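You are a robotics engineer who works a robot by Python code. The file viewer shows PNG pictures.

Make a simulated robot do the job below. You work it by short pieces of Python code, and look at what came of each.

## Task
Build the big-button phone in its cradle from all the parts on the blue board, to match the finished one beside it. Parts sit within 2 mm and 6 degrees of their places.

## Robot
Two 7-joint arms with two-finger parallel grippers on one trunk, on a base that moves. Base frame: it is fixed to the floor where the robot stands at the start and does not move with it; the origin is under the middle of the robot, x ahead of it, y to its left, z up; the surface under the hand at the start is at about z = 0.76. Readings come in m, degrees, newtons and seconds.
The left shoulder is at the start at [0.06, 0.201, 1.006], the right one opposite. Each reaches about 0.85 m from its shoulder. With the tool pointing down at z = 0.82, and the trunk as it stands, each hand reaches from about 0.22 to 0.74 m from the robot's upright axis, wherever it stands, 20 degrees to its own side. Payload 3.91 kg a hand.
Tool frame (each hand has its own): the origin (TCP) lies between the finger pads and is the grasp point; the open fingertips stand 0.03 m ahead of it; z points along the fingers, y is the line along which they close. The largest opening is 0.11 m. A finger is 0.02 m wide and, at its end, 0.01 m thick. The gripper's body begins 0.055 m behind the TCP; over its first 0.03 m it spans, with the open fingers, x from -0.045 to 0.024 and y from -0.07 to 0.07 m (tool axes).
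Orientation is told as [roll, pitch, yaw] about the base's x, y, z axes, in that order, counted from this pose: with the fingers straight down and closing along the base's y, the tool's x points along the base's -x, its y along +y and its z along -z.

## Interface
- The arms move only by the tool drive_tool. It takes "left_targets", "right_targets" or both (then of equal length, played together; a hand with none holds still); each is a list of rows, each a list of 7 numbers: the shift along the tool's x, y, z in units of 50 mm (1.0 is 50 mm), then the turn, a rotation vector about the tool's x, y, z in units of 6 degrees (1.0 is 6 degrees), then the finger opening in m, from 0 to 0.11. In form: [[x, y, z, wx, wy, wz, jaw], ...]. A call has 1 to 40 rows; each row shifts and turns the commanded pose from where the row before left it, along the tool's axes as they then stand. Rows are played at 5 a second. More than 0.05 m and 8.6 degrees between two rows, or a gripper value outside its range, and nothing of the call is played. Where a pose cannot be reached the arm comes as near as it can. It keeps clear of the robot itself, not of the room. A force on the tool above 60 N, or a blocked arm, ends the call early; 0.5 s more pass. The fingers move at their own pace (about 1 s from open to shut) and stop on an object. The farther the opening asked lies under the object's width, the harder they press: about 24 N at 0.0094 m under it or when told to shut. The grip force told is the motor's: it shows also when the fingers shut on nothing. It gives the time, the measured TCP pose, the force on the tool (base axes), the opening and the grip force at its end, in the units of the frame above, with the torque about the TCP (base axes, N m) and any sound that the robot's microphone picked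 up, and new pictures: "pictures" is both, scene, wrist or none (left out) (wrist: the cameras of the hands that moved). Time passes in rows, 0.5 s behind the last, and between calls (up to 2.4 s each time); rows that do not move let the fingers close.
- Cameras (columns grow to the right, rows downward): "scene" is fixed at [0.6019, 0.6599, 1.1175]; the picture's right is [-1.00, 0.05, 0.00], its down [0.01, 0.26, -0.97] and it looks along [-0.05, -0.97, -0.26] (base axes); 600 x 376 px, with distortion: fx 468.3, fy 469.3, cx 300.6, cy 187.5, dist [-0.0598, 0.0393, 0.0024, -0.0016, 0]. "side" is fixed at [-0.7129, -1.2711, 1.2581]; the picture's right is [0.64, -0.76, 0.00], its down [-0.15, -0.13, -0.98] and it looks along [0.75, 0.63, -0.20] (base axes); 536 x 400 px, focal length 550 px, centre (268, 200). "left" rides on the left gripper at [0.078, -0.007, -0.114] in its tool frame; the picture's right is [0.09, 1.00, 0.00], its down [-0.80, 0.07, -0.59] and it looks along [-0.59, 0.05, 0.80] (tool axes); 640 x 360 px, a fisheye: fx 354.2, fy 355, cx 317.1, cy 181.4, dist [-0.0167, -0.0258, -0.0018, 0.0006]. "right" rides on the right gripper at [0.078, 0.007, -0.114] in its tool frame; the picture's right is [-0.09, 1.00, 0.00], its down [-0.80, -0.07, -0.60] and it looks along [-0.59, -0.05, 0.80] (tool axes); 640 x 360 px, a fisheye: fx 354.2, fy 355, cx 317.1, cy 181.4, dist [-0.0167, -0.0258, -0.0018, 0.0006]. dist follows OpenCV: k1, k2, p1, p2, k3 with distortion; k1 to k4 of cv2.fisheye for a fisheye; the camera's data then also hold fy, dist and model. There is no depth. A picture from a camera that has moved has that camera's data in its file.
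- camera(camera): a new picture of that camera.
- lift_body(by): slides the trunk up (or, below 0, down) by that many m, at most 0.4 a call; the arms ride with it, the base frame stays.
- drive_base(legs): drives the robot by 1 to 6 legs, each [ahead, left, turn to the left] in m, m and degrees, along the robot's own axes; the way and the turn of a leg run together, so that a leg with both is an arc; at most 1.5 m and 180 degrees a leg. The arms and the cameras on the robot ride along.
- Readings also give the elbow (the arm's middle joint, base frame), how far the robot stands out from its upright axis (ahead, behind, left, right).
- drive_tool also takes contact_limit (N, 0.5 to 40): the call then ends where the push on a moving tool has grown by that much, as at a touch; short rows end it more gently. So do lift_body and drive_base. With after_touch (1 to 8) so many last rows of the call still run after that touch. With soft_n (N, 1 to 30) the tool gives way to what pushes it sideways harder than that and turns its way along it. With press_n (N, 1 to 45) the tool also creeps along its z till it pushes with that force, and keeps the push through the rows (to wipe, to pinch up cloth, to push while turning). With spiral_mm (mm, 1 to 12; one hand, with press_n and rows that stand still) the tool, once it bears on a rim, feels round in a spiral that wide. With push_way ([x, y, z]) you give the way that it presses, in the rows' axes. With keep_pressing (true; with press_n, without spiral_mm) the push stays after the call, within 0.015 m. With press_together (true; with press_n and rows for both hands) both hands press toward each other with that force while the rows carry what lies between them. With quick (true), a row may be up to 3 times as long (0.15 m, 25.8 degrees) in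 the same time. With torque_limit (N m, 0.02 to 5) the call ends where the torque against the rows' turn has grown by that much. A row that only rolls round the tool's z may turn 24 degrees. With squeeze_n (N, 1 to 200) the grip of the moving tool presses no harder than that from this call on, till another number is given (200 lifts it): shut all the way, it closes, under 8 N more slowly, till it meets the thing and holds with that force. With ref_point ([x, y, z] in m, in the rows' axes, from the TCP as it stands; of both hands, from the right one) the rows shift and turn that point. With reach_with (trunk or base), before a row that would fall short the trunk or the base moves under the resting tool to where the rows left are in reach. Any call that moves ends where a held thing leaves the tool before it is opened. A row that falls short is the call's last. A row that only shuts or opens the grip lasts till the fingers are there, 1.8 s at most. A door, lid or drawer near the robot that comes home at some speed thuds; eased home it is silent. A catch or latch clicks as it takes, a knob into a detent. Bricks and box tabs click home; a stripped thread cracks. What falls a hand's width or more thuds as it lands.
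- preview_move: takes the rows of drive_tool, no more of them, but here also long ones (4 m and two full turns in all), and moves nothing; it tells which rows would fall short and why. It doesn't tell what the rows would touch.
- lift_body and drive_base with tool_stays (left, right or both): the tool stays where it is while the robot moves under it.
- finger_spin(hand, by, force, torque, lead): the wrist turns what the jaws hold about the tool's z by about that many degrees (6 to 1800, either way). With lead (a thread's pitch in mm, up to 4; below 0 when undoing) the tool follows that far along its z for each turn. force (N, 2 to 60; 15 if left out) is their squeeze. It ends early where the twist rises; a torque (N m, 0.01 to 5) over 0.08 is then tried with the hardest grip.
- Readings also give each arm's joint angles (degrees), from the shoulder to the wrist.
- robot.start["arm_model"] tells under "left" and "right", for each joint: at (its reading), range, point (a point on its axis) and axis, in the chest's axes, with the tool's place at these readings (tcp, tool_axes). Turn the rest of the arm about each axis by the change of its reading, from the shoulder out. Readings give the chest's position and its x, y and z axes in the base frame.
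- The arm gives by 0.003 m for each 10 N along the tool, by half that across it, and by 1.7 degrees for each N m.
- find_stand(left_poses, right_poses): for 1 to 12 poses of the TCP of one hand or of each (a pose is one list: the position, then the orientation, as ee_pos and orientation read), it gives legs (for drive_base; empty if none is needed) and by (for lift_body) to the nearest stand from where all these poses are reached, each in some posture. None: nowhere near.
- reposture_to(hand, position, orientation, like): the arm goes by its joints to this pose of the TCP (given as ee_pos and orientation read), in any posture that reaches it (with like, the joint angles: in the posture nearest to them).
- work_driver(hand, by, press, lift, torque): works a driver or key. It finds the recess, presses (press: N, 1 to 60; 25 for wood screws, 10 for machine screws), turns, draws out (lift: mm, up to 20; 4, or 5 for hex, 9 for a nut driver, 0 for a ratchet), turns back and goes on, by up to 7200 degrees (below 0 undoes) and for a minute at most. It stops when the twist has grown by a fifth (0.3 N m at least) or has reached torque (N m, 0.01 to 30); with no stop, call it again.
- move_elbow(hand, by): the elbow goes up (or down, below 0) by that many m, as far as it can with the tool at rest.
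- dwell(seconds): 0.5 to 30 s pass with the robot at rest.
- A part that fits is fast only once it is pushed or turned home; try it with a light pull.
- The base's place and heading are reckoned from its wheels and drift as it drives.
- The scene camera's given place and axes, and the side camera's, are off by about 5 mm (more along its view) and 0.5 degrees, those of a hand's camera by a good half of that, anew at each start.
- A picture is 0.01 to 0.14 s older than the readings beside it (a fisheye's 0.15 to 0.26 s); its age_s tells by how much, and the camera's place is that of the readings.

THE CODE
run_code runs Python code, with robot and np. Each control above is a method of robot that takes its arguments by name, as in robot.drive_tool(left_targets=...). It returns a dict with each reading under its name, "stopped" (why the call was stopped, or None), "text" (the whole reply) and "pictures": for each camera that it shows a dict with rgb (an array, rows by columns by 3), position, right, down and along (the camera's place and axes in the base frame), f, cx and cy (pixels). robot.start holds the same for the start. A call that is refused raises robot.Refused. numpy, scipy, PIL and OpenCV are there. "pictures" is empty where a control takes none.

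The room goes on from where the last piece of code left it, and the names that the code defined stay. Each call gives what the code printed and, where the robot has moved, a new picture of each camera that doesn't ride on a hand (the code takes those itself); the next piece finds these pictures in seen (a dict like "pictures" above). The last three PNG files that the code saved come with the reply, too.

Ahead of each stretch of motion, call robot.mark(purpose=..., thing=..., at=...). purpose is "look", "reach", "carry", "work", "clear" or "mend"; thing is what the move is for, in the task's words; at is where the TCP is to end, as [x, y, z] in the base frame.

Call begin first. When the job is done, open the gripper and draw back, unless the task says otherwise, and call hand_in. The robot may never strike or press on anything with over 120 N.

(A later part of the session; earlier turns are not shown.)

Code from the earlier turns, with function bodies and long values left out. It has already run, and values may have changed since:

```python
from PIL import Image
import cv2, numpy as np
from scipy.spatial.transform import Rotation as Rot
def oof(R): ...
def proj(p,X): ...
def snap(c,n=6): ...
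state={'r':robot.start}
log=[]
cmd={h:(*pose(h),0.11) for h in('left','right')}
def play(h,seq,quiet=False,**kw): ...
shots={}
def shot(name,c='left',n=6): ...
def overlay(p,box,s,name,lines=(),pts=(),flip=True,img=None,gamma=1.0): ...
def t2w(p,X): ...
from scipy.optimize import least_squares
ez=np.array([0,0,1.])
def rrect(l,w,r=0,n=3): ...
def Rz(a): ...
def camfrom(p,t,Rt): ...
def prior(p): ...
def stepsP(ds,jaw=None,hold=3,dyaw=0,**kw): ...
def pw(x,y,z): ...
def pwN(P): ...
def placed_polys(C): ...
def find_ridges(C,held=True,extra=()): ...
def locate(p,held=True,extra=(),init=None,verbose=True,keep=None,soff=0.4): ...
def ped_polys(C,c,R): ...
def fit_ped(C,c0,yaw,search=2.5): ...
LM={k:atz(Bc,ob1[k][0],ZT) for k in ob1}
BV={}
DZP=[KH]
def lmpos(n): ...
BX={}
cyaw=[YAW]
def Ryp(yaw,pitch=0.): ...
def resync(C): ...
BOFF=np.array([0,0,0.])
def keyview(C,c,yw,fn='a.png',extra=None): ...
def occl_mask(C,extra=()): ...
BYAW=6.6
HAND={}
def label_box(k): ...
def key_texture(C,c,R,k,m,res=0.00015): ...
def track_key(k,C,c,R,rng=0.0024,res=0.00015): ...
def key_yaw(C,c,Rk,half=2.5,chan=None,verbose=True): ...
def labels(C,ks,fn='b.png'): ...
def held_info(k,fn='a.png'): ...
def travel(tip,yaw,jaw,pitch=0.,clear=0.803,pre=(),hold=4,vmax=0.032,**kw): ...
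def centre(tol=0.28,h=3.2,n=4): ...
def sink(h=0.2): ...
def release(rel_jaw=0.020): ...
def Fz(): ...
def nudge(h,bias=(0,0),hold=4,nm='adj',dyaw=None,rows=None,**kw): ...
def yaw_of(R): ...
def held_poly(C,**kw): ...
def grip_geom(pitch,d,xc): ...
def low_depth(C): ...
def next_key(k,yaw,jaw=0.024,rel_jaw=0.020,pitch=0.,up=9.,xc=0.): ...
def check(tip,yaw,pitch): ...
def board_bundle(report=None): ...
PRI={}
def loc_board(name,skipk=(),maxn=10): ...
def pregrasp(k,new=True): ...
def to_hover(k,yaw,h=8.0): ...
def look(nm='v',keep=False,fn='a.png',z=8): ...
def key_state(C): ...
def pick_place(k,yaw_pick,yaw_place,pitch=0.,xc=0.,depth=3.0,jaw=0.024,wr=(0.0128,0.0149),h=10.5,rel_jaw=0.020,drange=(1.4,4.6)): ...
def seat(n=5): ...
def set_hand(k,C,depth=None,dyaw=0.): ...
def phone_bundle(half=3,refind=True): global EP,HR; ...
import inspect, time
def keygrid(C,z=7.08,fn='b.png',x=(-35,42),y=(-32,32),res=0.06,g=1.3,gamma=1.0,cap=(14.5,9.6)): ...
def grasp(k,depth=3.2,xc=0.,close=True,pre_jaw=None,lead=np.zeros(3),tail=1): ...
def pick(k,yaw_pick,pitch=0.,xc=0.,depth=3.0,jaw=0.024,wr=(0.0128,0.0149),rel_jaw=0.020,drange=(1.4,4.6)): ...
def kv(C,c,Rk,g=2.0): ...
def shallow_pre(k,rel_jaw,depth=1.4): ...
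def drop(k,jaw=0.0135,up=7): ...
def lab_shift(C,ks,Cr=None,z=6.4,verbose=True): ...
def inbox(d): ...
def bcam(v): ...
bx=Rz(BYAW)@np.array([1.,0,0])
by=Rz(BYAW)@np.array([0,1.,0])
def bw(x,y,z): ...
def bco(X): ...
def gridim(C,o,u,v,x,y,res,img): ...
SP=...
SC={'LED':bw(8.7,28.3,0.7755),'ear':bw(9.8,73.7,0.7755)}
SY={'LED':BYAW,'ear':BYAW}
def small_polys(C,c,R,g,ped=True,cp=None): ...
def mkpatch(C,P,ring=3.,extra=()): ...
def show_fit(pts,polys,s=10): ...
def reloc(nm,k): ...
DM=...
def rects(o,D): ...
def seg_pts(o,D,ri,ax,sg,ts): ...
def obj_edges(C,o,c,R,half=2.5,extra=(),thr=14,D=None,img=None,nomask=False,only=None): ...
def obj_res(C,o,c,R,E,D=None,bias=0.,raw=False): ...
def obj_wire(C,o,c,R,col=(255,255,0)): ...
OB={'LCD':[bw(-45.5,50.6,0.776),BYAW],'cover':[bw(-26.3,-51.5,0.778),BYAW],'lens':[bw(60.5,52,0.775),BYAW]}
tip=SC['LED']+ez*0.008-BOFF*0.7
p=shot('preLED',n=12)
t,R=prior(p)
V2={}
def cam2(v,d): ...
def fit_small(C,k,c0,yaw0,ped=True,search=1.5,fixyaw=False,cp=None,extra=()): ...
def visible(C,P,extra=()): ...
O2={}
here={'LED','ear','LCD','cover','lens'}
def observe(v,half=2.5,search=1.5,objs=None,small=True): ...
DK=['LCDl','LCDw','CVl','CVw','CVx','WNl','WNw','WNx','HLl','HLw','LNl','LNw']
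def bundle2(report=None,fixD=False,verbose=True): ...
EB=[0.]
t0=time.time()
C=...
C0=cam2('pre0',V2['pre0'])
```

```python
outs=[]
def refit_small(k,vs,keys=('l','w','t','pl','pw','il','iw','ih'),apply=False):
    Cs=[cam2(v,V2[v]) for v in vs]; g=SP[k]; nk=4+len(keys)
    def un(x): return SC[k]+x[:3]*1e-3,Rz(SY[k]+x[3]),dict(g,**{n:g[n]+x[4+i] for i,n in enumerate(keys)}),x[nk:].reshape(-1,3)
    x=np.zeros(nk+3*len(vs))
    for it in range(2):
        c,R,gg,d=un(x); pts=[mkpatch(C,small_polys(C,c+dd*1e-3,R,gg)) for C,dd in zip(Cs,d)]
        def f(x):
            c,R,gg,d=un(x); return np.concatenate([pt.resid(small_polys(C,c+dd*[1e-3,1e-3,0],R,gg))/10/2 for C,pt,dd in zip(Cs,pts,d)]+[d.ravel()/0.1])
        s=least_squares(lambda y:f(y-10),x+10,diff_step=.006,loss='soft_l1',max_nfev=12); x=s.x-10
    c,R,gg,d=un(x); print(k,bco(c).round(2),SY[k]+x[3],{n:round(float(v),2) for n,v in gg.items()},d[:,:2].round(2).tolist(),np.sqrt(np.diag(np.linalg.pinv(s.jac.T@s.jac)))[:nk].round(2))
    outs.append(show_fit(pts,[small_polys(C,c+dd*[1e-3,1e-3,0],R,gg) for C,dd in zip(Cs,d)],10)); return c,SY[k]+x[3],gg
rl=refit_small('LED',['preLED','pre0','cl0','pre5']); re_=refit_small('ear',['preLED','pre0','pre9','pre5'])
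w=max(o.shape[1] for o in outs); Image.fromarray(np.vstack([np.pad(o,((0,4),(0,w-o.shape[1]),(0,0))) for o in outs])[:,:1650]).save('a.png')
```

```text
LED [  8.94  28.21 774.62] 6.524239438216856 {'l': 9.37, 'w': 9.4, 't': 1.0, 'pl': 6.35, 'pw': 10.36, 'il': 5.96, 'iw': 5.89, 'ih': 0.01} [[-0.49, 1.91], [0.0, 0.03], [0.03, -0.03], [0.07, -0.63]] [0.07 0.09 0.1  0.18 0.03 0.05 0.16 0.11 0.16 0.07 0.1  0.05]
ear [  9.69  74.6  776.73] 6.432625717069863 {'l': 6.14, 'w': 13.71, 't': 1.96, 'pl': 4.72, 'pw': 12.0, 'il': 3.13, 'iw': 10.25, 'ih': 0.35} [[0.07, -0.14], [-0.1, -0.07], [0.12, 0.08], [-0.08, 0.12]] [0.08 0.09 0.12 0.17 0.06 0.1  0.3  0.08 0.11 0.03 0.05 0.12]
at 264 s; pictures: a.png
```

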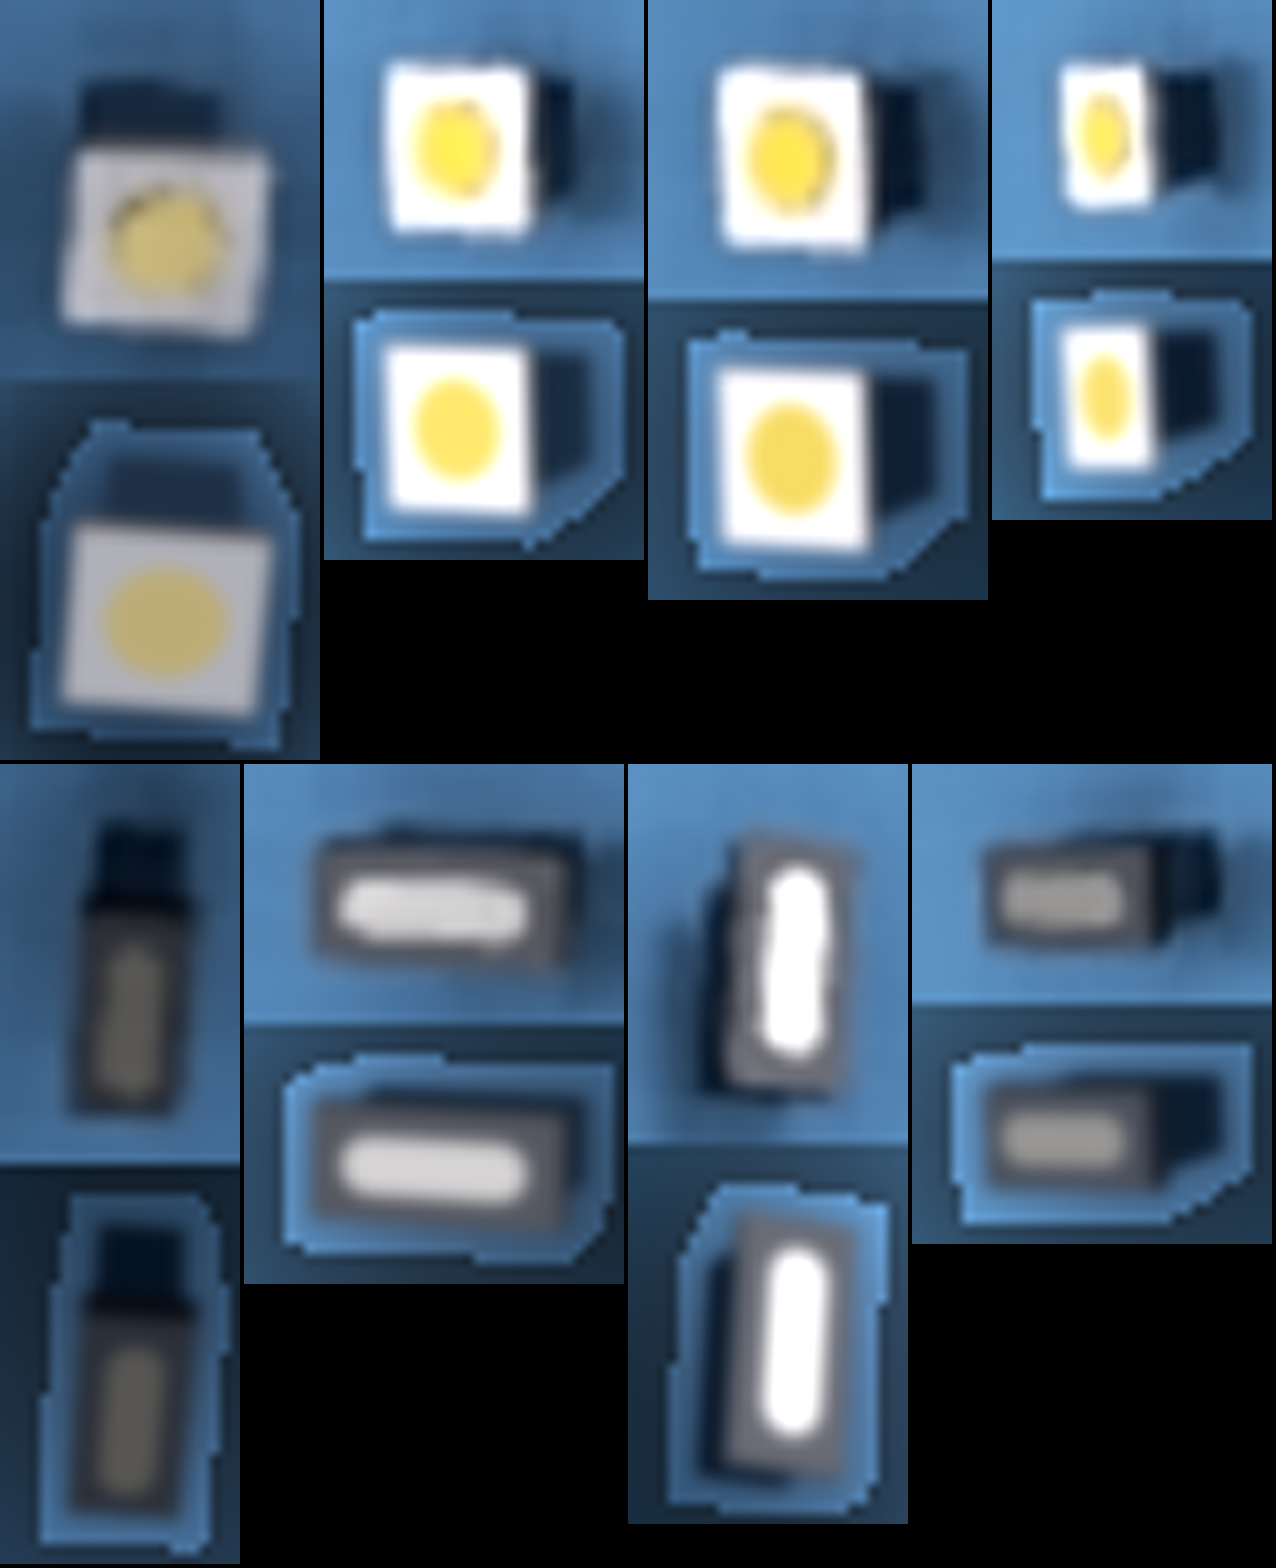

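```python
ims=[]
for v in['preLED','cl0','pre5','preEND','clCALL','cl7']:
    C=cam2(v,V2[v]); u,w_=proj(C,SC['LED']-ez*0.003)[0].astype(int); R=Rz(BYAW); L=[]
    for o,z,col in[(rrect(.009,.009),0,(255,0,0)),(rrect(.009,.009),0.7737-SC['LED'][2],(0,255,0)),(rrect(.0074,.0074),0.7675-SC['LED'][2],(0,255,255))]:
        o=np.vstack([o,o[:1]]); L.append((proj(C,SC['LED']+np.c_[o,np.full(5,z)]@R.T),col))
    im=overlay(C,(u-19,w_-19,u+19,w_+19),14,None,L,gamma=0.6,flip=False); cv2.putText(im,v,(5,20),0,0.7,(255,255,0),2); ims.append(im)
Image.fromarray(np.vstack([np.hstack(ims[:3]),np.hstack(ims[3:])])).save('a.png'); print(LM['p0'],DZP)
```

```text
Traceback (most recent call last):
  File "code129", line 7, in <module>
    im=overlay(C,(u-19,w_-19,u+19,w_+19),14,None,L,gamma=0.6,flip=False); cv2.putText(im,v,(5,20),0,0.7,(255,255,0),2); ims.append(im)
  File "code12", line 9, in overlay
    im=np.clip(cv2.resize(f.astype(np.float32),None,fx=s,fy=s,interpolation=cv2.INTER_CUBIC),0,255).astype(np.uint8).copy()
               ~~~~~~~~~~^^^^^^^^^^^^^^^^^^^^^^^^^^^^^^^^^^^^^^^^^^^^^^^^^^^^^^^^^^^^^^^^^^^
cv2.error: OpenCV(4.12.0) /io/opencv/modules/imgproc/src/resize.cpp:4208: error: (-215:Assertion failed) !ssize.empty() in function 'resize'
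at 264 s; pictures: none, as the robot has not moved
```

```python
ims=[]
for v in['preLED','cl0','pre5','pre0','preCALL','pre7']:
    C=cam2(v,V2[v]); u,w_=proj(C,SC['LED']-ez*0.003)[0].astype(int); R=Rz(BYAW); L=[]; u=int(np.clip(u,19,620))
    for o,z,col in[(rrect(.009,.009),0,(255,0,0)),(rrect(.009,.009),0.7737-SC['LED'][2],(0,255,0)),(rrect(.0074,.0074),0.7675-SC['LED'][2],(0,255,255))]:
        o=np.vstack([o,o[:1]]); L.append((proj(C,SC['LED']+np.c_[o,np.full(5,z)]@R.T),col))
    im=overlay(C,(u-19,w_-19,u+19,w_+19),14,None,L,gamma=0.6,flip=False); cv2.putText(im,v,(5,20),0,0.7,(255,255,0),2); ims.append(im)
Image.fromarray(np.vstack([np.hstack(ims[:3]),np.hstack(ims[3:])])).save('a.png'); print(LM['p0'],DZP)
```

```text
Traceback (most recent call last):
  File "code130", line 8, in <module>
    Image.fromarray(np.vstack([np.hstack(ims[:3]),np.hstack(ims[3:])])).save('a.png'); print(LM['p0'],DZP)
                                                                                             ~~^^^^^^
KeyError: 'p0'
at 264 s; pictures: a.png
```

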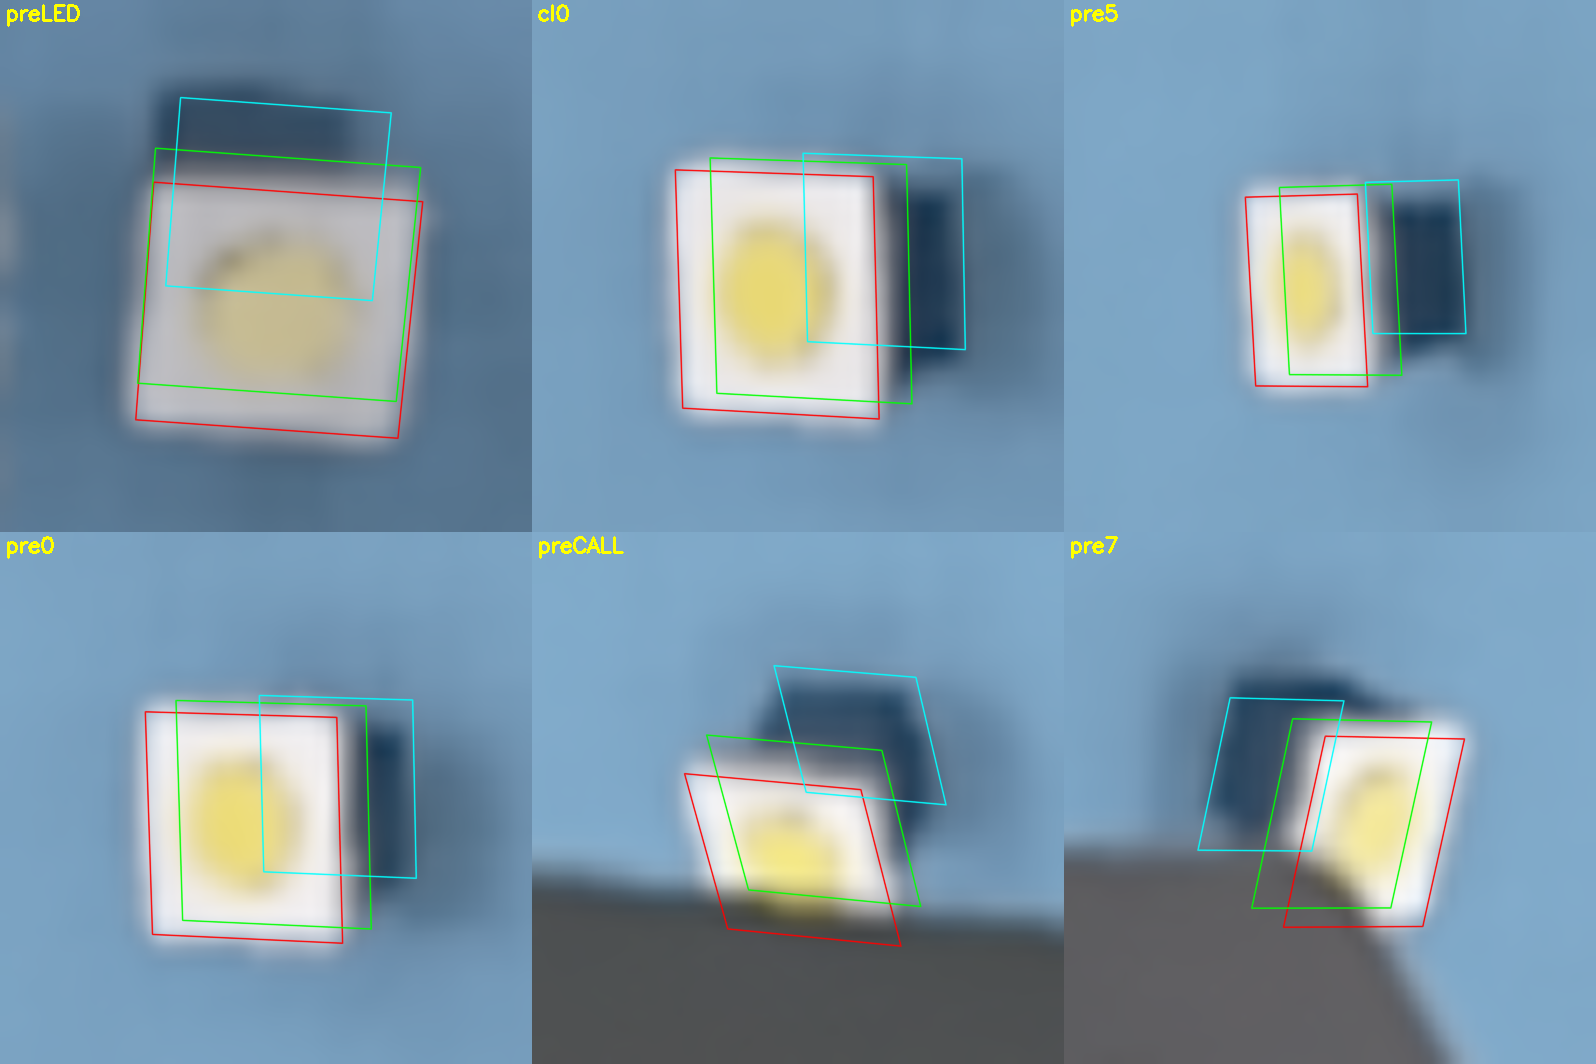

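```python
def loc2(v,report=True,objs=None,init=None):
    shot(v,n=12); PRI[v]=prior(shots[v]); V2[v]=np.r_[BOFF*1e3,0,0,0] if init is None else init.copy()
    def solo():
        o=O2[v]
        def f(d):
            C=cam2(v,d); out=[obj_res(C,k,OB[k][0],Rz(OB[k][1]),o[k],None,EB[0]) for k in OB if k in o]+[(proj(C,SC[k])[0]-o[k])/0.2 for k in SC if k in o]
            return np.concatenate(out+[(d[:3]-BOFF*1e3)/0.8,d[3:]/0.1])
        V2[v]=least_squares(f,V2[v],loss='soft_l1').x
    observe(v,4.,objs=objs); solo(); observe(v,2.5,small=False,objs=objs); solo(); observe(v,2.,small=False,objs=objs)
    C=bundle2(v,verbose=False); resync(C); return C
def rel_tips(C,c): return (c-t2w(C,[0,0,.03])[0])@np.array([bx,by,ez]).T*1e3
def descend(C,c,depth,yaw,lead=np.zeros(3),hold=4):
    resync(C); p,Q,j=cmd['left']; tip=t2w(C,[0,0,.03])[0]; dy=(yaw-yaw_of(C['tcp'][1])+180)%360-180; cyaw[0]+=dy; R=Rz(dy)@Q
    d=c-lead-ez*depth/1e3-tip; tc=p+Q@[0,0,.03]-R@[0,0,.03]
    return play('left',[(tc+d*[1,1,.6],R,j)]+[(tc+d,R,j)]*(1+hold))
C=cam2('preLED',V2['preLED']); e=SC['LED']+ez*0.008-t2w(C,[0,0,.03])[0]; print('e',e*1e3)
SY['LED']=6.8; SP['LED'].update(t=1.4,l=9.3,w=9.3,il=5.9,iw=5.9)
descend(C,SC['LED'],1.0,96.7,lead=0.45*e)
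C=loc2('preLED2'); print('LED rel tips',rel_tips(C,SC['LED']).round(2),oof(C['tcp'][1]))
overlay(C,(250,60,390,180),8,'b.png',img=C['f32']*1.4);
```

```text
e [0.959  0.6351 0.6582]
t 265.4 stop None pos [0.6247, -0.3892, 0.8034] ori [0.0, 0.1, 96.8] F [0.1, -0.6, -1.0] w 0.0201 g 0.0 q [-26.9, 66.9, -26.2, 63.7, 5.8, 57.2, 108.5]
    ["left joints allow a turn about the tool's z of: [310.0, -80.0]"]
    err mm [-0.1  1.1 -1.8] deg [-0.1  -0.01 -0.2 ]
   preLED2 [-0.12 -0.6   0.6  -0.54  0.1   0.15] sd [0.1  0.12 0.14] {'LCD': (3, 0.19), 'cover': (14, 0.43), 'lens': (3, 0.59)} {'LED': [0.3, -0.3], 'ear': [0.0, 0.0]}
LED rel tips [ 0.13 -0.27  2.96] [ 0.2264  0.6146 96.9441]
at 265 s; pictures: scene, side, b.png
```

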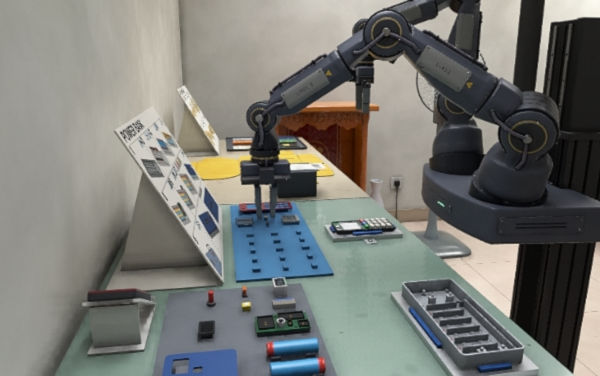

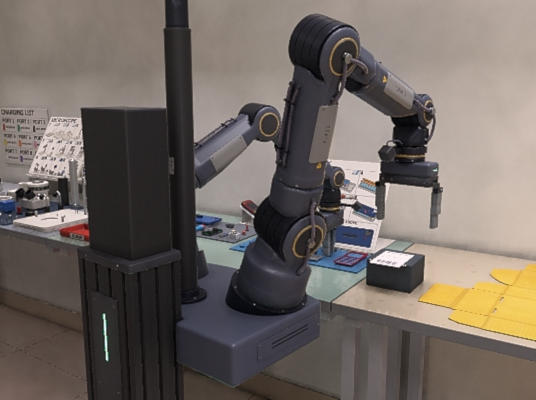

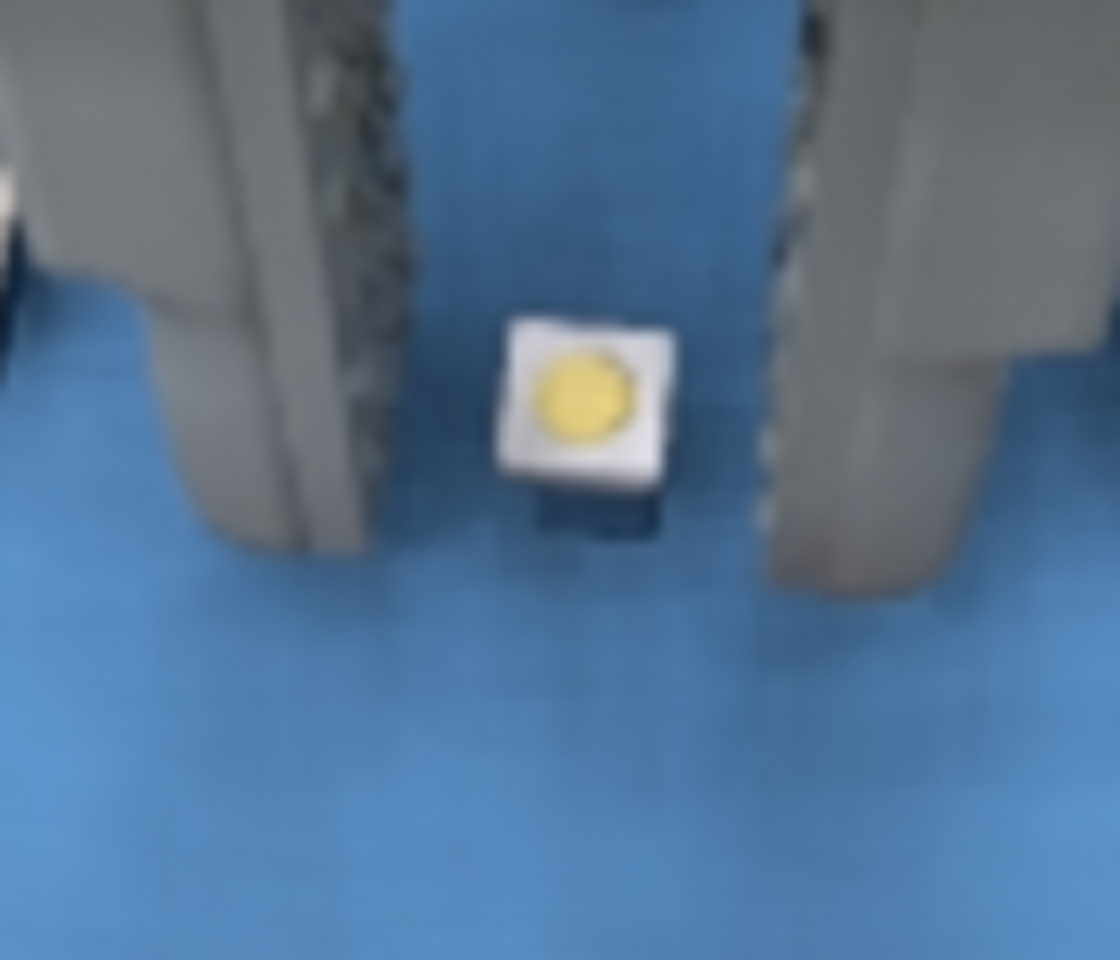

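```python
for v in['preLED','preLED2','pre0','preCALL']:
    C=cam2(v,V2[v]); print(v,V2[v].round(2))
    for k in OB:
        E=O2[v].get(k) or []; agg={}
        for e in E:
            r=obj_res(C,k,OB[k][0],Rz(OB[k][1]),[e],None,EB[0],True).mean(); agg.setdefault((min(e[0],2),'xy'[e[1]]+'+-'[e[2]<0]),[]).append(r)
        print('   ',k,{'%d%s'%a:round(float(np.mean(b)),2) for a,b in agg.items()})
print({k:bco(OB[k][0]).round(2) for k in OB},{k:bco(SC[k]).round(2) for k in SC},DM)
C=cam2('preLED2',V2['preLED2'])
overlay(C,(130,0,520,60),4.2,'a.png',obj_wire(C,'cover',OB['cover'][0],Rz(OB['cover'][1])),img=C['f32']*1.2);
C=cam2('preLED',V2['preLED'])
overlay(C,(130,0,520,60),4.2,'b.png',obj_wire(C,'cover',OB['cover'][0],Rz(OB['cover'][1])),img=C['f32']*1.2);
```

```text
preLED [-0.11 -0.62  0.81 -0.18  0.21 -0.02]
    LCD {'0x-': -0.1, '0y+': 0.03, '0y-': -0.13}
    cover {'0x-': -0.11, '0y+': -0.67, '2x+': 0.38, '2x-': 0.51, '2y+': 0.13}
    lens {'0x+': -0.18, '0y+': 0.1, '0y-': -1.77}
preLED2 [-0.12 -0.6   0.6  -0.54  0.1   0.15]
    LCD {'0x-': -0.03, '0y+': -0.13, '0y-': -0.09}
    cover {'0x-': -0.05, '0y+': -0.4, '2x+': 0.38, '2x-': 0.41, '2y+': 0.18}
    lens {'0x+': -0.07, '0y+': 0.55, '0y-': 0.79}
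pre0 [ 0.3  -0.74  0.26  0.03  0.16 -0.03]
    LCD {'0x+': 0.01, '0x-': 0.03, '0y+': 0.03, '0y-': 0.19}
    cover {'0x+': -0.28, '0x-': -0.18, '0y+': 0.38, '0y-': -0.13, '1x+': 0.25, '1x-': -0.34, '1y+': -0.08, '1y-': -0.02, '2x+': -0.51, '2x-': -0.31, '2y+': 0.02, '2y-': -0.01}
    lens {'0x-': 0.08}
preCALL [ 0.48 -1.41  0.61  0.02 -0.05 -0.02]
    LCD {'0x+': 0.04, '0x-': -0.07, '0y+': 0.07, '0y-': -0.05}
    cover {'0x-': 0.2, '0y+': 0.44, '0y-': -0.14, '1x-': 0.07, '1y-': 0.04, '2x+': 0.06, '2x-': 0.07, '2y+': -0.1, '2y-': -0.02}
    lens {}
{'LCD': array([-45.11,  51.8 , 776.79]), 'cover': array([-25.69, -48.24, 779.22]), 'lens': array([ 60.21,  53.17, 775.6 ])} {'LED': array([  8.68,  29.26, 776.52]), 'ear': array([  9.69,  74.51, 776.52])} {'LCDl': np.float64(37.81616660905348), 'LCDw': np.float64(43.69981370858138), 'SCl': 30.0, 'SCw': 40.0, 'SCx': 2.3, 'CVl': np.float64(129.35227433196178), 'CVw': np.float64(59.77432220800094), 'CVx': np.float64(27.98970501168919), 'WNl': np.float64(36.558153921236205), 'WNw': np.float64(42.35400312691175), 'WNx': np.float64(55.9182681634695), 'HLl': np.float64(10.64697755369154), 'HLw': np.float64(15.592192330456125), 'LNl': np.float64(40.609822106988105), 'LNw': np.float64(47.957369786797706)}
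at 265 s; pictures: a.png, b.png
```

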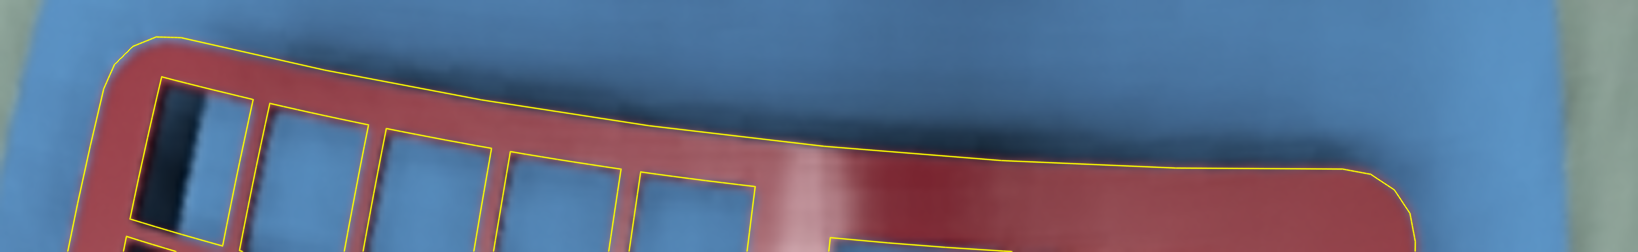

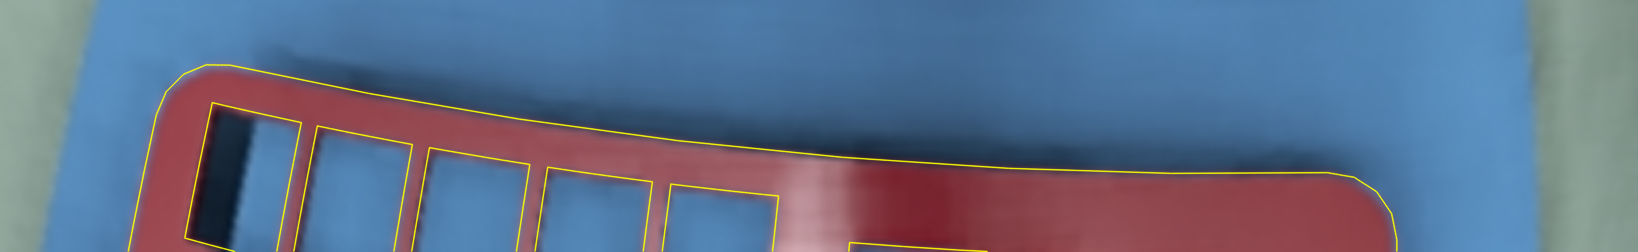

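```python
src=inspect.getsource(bundle2)
src=src.replace("w=(1+(r/1.0)**2)**-0.5 if it else np.ones(len(r));","w=(1+(r/1.0)**2)**-0.5 if it else np.ones(len(r)); w[-6:]=1;")
src=src.replace("if k in o: out.append(obj_res(C,k,O[k][0],Rz(O[k][1]),o[k],D,b))","if k in o and k!='lens': out.append(obj_res(C,k,O[k][0],Rz(O[k][1]),o[k],D,b))")
src=src.replace("pr[n3-1]=1/0.1**2","pr[n3-1]=1/0.1**2; pr[4*ob.index('lens'):4*ob.index('lens')+4]=1")
exec(src); SRC2=src
def obj_res(C,o,c,R,E,D=None,bias=0.,raw=False):
    D=DM if D is None else D
    if not E: return np.zeros(0)
    rc=rects(o,D); Ps=[]
    for ri,ax,sg,br,T,U,N in E:
        cc,l,w,_,_=rc[ri]; P=np.zeros((len(T),3)); P[:,ax]=cc[ax]+sg*(l,w)[ax]/2; P[:,1-ax]=cc[1-ax]+T; Ps.append(P)
    n=np.concatenate([np.full(len(e[4]),len(e[4])) for e in E]); br=np.concatenate([np.full(len(e[4]),e[3]) for e in E])
    sy=np.concatenate([np.full(len(e[4]),0.15 if o=='LCD' else 0.8 if e[0]==0 else 0.3 if e[0]==1 else 0.45) for e in E])
    r=((np.vstack([e[5] for e in E])-proj(C,c+np.vstack(Ps)@R.T*1e-3))*np.vstack([e[6] for e in E])).sum(1)-bias*br
    return r if raw else r/np.sqrt(0.3**2+n*sy**2)
here.discard('lens')
for v in O2: O2[v].pop('lens',None)
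V2['preLED2'][3:]=0
for it in range(2):
    C=bundle2('preLED2',verbose=False)
    for v in V2: observe(v,2.0,search=0)
C=bundle2('preLED2')
print('LED rel tips',rel_tips(C,SC['LED']).round(2),oof(C['tcp'][1]),bundle2.rel)
```

```text
preLED2 [-0.3  -1.08  0.62 -0.04  0.01 -0.01] sd [0.11 0.17 0.21] {'LCD': (3, 0.17), 'cover': (14, 0.74)} {'LED': [0.1, -0.1], 'ear': [-0.0, -0.0]}
   preLED2 [-0.31 -1.09  0.61 -0.03  0.01 -0.02] sd [0.11 0.17 0.21] {'LCD': (3, 0.17), 'cover': (15, 0.71)} {'LED': [0.0, -0.1], 'ear': [-0.0, 0.0]}
  LCD [-45.18  51.74 776.84] 6.46 [0.06 0.08 0.13 0.1 ]
  cover [-25.77 -48.3  779.36] 6.3 [0.09 0.15 0.16 0.07]
  lens [ 60.21  53.17 775.6 ] 6.68 [1. 1. 1. 1.]
  LED [  8.59  29.14 776.5 ] [0.09 0.11 0.17] [np.float64(6.9), np.float64(7.4), np.float64(6.8), np.float64(7.4), np.float64(5.7)]
  ear [  9.66  74.48 776.66] [0.07 0.08 0.16] [np.float64(6.9), np.float64(6.2), np.float64(5.6), np.float64(6.4), np.float64(7.1), np.float64(7.2), np.float64(6.7), np.float64(6.5)]
  {'LCDl': 38.01, 'LCDw': 43.95, 'CVl': 129.53, 'CVw': 59.76, 'CVx': 28.06, 'WNl': 36.37, 'WNw': 42.05, 'WNx': 55.97, 'HLl': 10.43, 'HLw': 15.23, 'LNl': 40.61, 'LNw': 47.96} bias 0.27
   board1 [ 0.22 -0.32  0.43  0.2   0.05 -0.04] sd [0.23 0.22 0.22] {'LCD': (4, 0.32), 'cover': (63, 0.41)} {}
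   pre0 [ 0.2  -0.74  0.38  0.01  0.08 -0.04] sd [0.09 0.08 0.11] {'LCD': (4, 0.2), 'cover': (67, 0.44)} {'LED': [0.1, 0.1], 'ear': [0.2, 0.0]}
   cl0 [-0.97  0.33  2.32  0.08  0.09 -0.02] sd [0.07 0.08 0.1 ] {'LCD': (3, 0.26), 'cover': (61, 0.48)} {'LED': [0.0, 0.1], 'ear': [0.2, -0.0]}
   preCALL [ 0.42 -1.43  0.72 -0.   -0.03 -0.03] sd [0.09 0.09 0.11] {'LCD': (4, 0.16), 'cover': (65, 0.31)} {}
   clCALL [ 1.65 -0.31  1.51 -0.13 -0.05  0.11] sd [0.09 0.1  0.11] {'LCD': (4, 0.17), 'cover': (62, 0.32)} {}
   pre7 [-0.35 -2.46  0.33  0.03 -0.02  0.07] sd [0.1  0.14 0.19] {'cover': (60, 0.37)} {}
   cl7 [ 0.08 -1.92  0.74  0.03 -0.02  0.08] sd [0.11 0.14 0.17] {'cover': (60, 0.36)} {}
   pre9 [-0.6  -0.48  0.98  0.01 -0.01  0.05] sd [0.12 0.12 0.28] {'LCD': (3, 0.15)} {'ear': [0.0, 0.0]}
   cl9 [-0.28 -0.35  0.47  0.03 -0.04 -0.08] sd [0.15 0.14 0.31] {'LCD': (3, 0.16)} {'ear': [0.0, -0.1]}
   pre5 [ 1.04 -1.1   1.02 -0.08 -0.03  0.01] sd [0.09 0.11 0.14] {'LCD': (4, 0.14)} {'LED': [-0.1, -0.1], 'ear': [-0.1, -0.0]}
   preEND [ 0.21 -0.48  1.11 -0.09  0.01 -0.02] sd [0.11 0.11 0.14] {} {'ear': [-0.2, 0.0]}
   preLED [-0.32 -0.92  1.05 -0.01  0.04 -0.  ] sd [0.12 0.17 0.22] {'LCD': (3, 0.18), 'cover': (14, 0.69)} {'LED': [0.1, 0.1], 'ear': [0.0, -0.1]}
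   preLED2 [-0.31 -1.09  0.61 -0.03  0.01 -0.02] sd [0.11 0.17 0.21] {'LCD': (3, 0.17), 'cover': (15, 0.7)} {'LED': [0.0, -0.1], 'ear': [-0.0, 0.0]}
LED rel tips [ 0.22 -0.17  2.94] [ 0.0748  0.1191 96.7723] {'LCD': np.float64(0.20779516174941598), 'cover': np.float64(0.2349009300281025), 'lens': np.float64(1.0217511576896314), 'LED': np.float64(0.23179715624161162), 'ear': np.float64(0.20495121077304715)}
at 265 s; pictures: none, as the robot has not moved
```

```python
resync(C); stepsP([(0.2,0,1.75)],hold=4)
C=loc2('preLED3',init=V2['preLED2']); rt=rel_tips(C,SC['LED']); print('LED rel tips',rt.round(2),oof(C['tcp'][1]))
def close_small(k,nm):
    stepsP([(0,0,0,0.0),(0,0,0,0.0)],hold=0); here.discard(k)
    C=loc2(nm); t,R=C['tcp']; c0=SC[k].copy(); c0=c0+R[:,1]*(-0.0001-R[:,1]@(c0-t))
    a=fit_small(C,k,c0,yaw_of(R)-90,ped=False,search=0.75,fixyaw=True)
    HAND.update(k=k,c=R.T@(a[0]-t),R=R.T@Rz(yaw_of(R)-90),C=C,depth=rel_tips(C,a[0])[2]); print('in hand',(HAND['c']*1e3).round(2),'moved',((a[0]-SC[k])*1e3).round(2),'fit',round(a[2],1),'w',state['r']['left_width'])
    o=rrect(SP[k]['l'],SP[k]['w'])*1e-3; o=np.vstack([o,o[:1]])
    overlay(C,(270,90,370,170),10,'b.png',[(proj(C,a[0]+np.c_[o,np.zeros(5)]@(R@HAND['R']).T),(255,0,0))],img=C['f32']*1.4); return C
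if 0.8<rt[2]<1.6: C=close_small('LED','clLED')
```

```text
t 266.5 stop None pos [0.6255, -0.3898, 0.8045] ori [0.0, 0.1, 96.8] F [0.2, 0.5, 1.0] w 0.0201 g 0.0 q [-27.0, 66.7, -26.3, 63.8, 5.7, 57.3, 108.5]
    ["left joints allow a turn about the tool's z of: [310.0, -80.0]"]
    err mm [ 0.3  0.1 -0.8] deg [-0.1  -0.01 -0.2 ]
   preLED3 [-0.44 -0.56  0.86 -0.03  0.04  0.01] sd [0.11 0.16 0.21] {'LCD': (3, 0.18), 'cover': (14, 0.58)} {'LED': [0.0, 0.1], 'ear': [0.0, -0.2]}
LED rel tips [ 0.48 -0.2   1.03] [ 0.0927  0.111  96.7721]
t 268.3 stop None pos [0.6245, -0.3914, 0.8055] ori [0.0, 0.0, 96.7] F [-0.3, -1.0, 1.4] w 0.0 g 3.5 q [-27.2, 66.7, -26.4, 63.9, 5.7, 57.2, 108.7]
    ["left joints allow a turn about the tool's z of: [310.0, -80.0]"]
    err mm [-0.2 -1.4  0.1] deg [ 0.   0.  -0.3]
   clLED [-0.21  0.07  0.63 -0.01  0.    0.05] sd [0.13 0.17 0.25] {'LCD': (4, 0.18), 'cover': (15, 0.53)} {}
code127:11: RuntimeWarning: Mean of empty slice.
  x[:2]=min((np.sqrt(1+(pt.resid(PP([a,b,0]))/10)**2).mean(),a,b) for a in gr for b in gr)[1:]
numpy/_core/_methods.py:144: RuntimeWarning: invalid value encountered in scalar divide
  ret = ret.dtype.type(ret / rcount)
in hand [ 0.15  0.73 29.92] moved [-1.49 -0.84 -0.  ] fit 0.0 w 0.0
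at 268 s; pictures: scene, side, b.png
```

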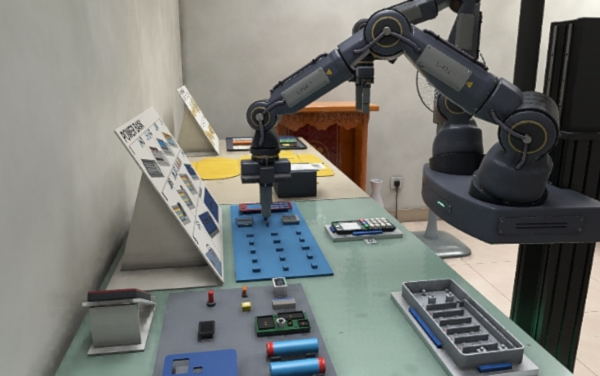

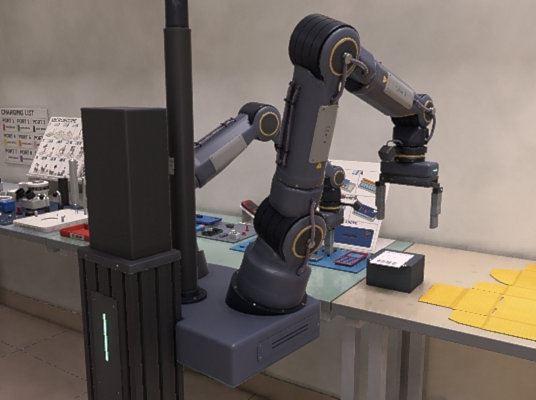

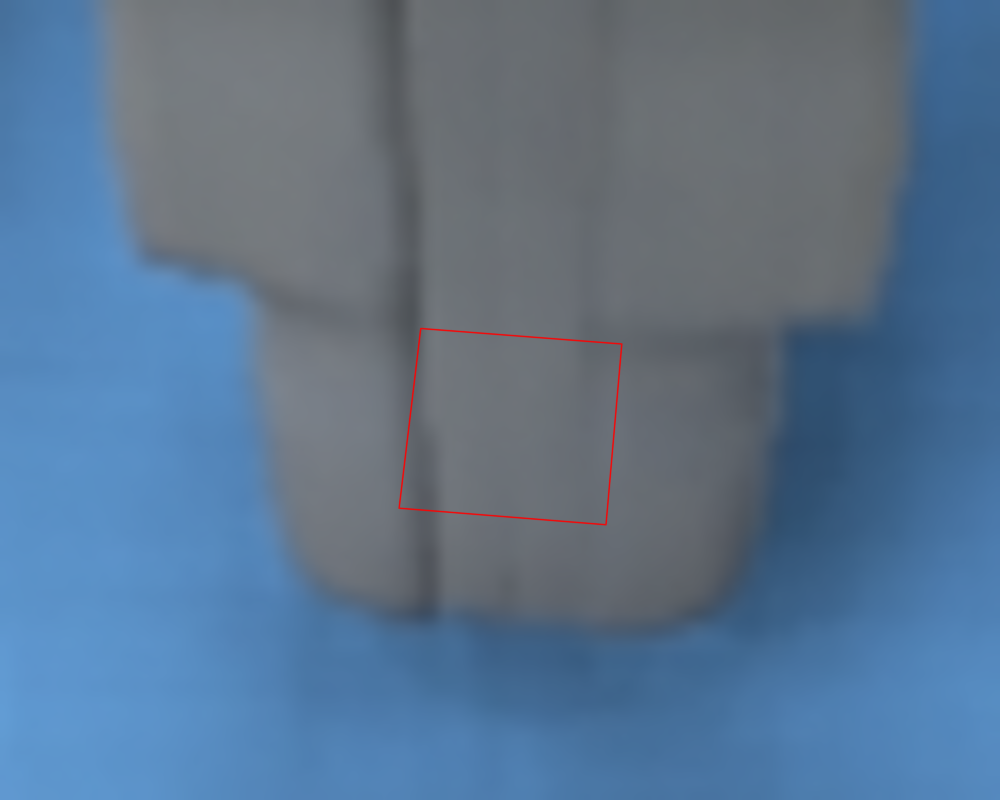

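```python
C=HAND['C']; HAND['k']=None
overlay(C,(0,0,640,260),2.55,'a.png',img=C['f32']*1.2);
print(log[-1])
s=snap('scene',8); u,v=proj(s,SC['LED'])[0].astype(int); overlay(s,(u-50,v-35,u+50,v+35),12,'b.png',flip=False,pts=[(proj(s,SC['LED']),(255,0,0))]);
```

```text
clock: 268.3
left_ee_pos: [0.6245, -0.3914, 0.8055]
left_orientation: [0.0, 0.0, 96.7]
left_contact_force: [-0.3, -1.0, 1.4]
left_mean force: [0.08, -0.06, 0.48]
left_torque: [0.0, -0.04, 0.02]
left_width: 0.0
left_grip_force: 3.5
left_joint angles: [-27.2, 66.7, -26.4, 63.9, 5.7, 57.2, 108.7]
left_elbow: [0.365, -0.3354, 1.1797]
right_ee_pos: [0.3352, -0.773, 1.0125]
right_orientation: [0.1, 0.1, -0.4]
right_contact_force: [-1.1, -0.2, 1.0]
right_mean force: [-0.07, -0.12, 0.09]
right_torque: [0.01, -0.01, -0.01]
right_width: 0.1103
right_grip_force: 0.0
right_joint angles: [13.4, -8.3, 3.4, 115.8, -20.5, 70.1, -3.4]
right_elbow: [0.0394, -0.7542, 1.3255]
left joints allow a turn about the tool's z of: [310.0, -80.0]
trunk travel left (down, up): [-0.449, 0.141]
robot x, y, heading: [0.0331, -0.4462, -0.2]
stands out: [0.654, 0.287, 0.294, 0.393]
chest position: [0.032, -0.4484, 1.0043]
chest axes: [[1.0, -0.0048, -0.0017], [0.0048, 1.0, 0.0008], [0.0017, -0.0009, 1.0]]
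at 268 s; pictures: a.png, b.png
```

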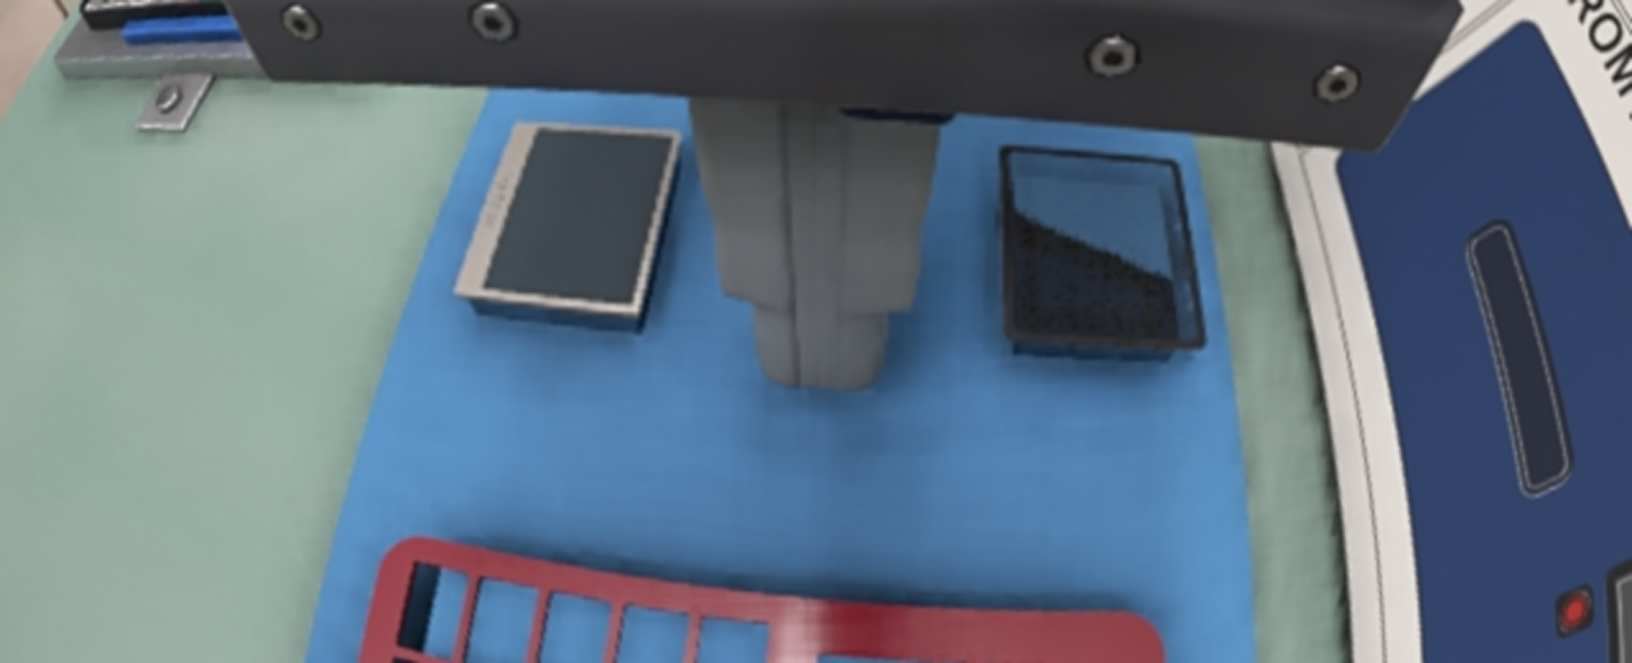

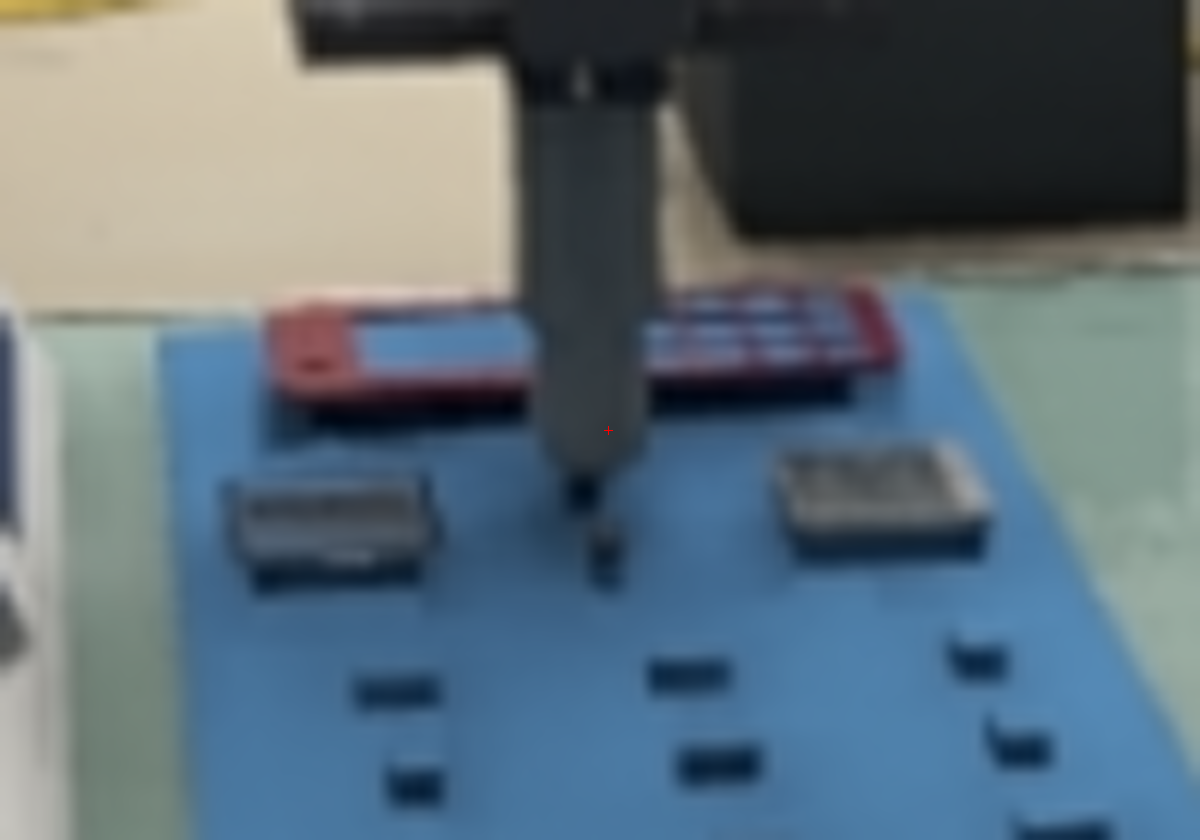

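```python
robot.mark(purpose='mend',thing='LED',at=list(SC['LED']+ez*0.0283))
resync(C); stepsP([(0.3,0.8,1.5,0.0),(0,0,0,0.020)],hold=3)
SC0=SC['LED'].copy()
C=loc2('preLED4',init=V2['preLED3'])
a=fit_small(C,'LED',SC['LED'],6.8,ped=False,search=2.25); print('LED moved',((a[0]-SC['LED'])*1e3).round(2),a[1],a[2],'rel tips',rel_tips(C,a[0]).round(2))
overlay(C,(250,60,390,180),8,'b.png',img=C['f32']*1.4,pts=[(proj(C,a[0]),(255,0,0))]);
```

```text
t 269.8 stop None pos [0.6249, -0.3904, 0.8073] ori [0.1, 0.0, 96.7] F [-0.1, 0.2, -0.2] w 0.02 g 0.1 q [-27.2, 66.6, -26.4, 63.9, 5.6, 57.5, 108.7]
    ["left joints allow a turn about the tool's z of: [310.0, -80.0]"]
    err mm [ 0.2 -0.5 -0.5] deg [-0.01  0.1  -0.3 ]
   preLED4 [-0.66 -0.6   0.86 -0.02 -0.02  0.04] sd [0.12 0.16 0.22] {'LCD': (3, 0.18), 'cover': (14, 0.46)} {'ear': [0.1, 0.1]}
LED moved [-0.82 -0.25  0.  ] 7.229501954838105 6.778248993276596 rel tips [ 0.05 -0.15 -1.11]
at 270 s; pictures: scene, side, b.png
```

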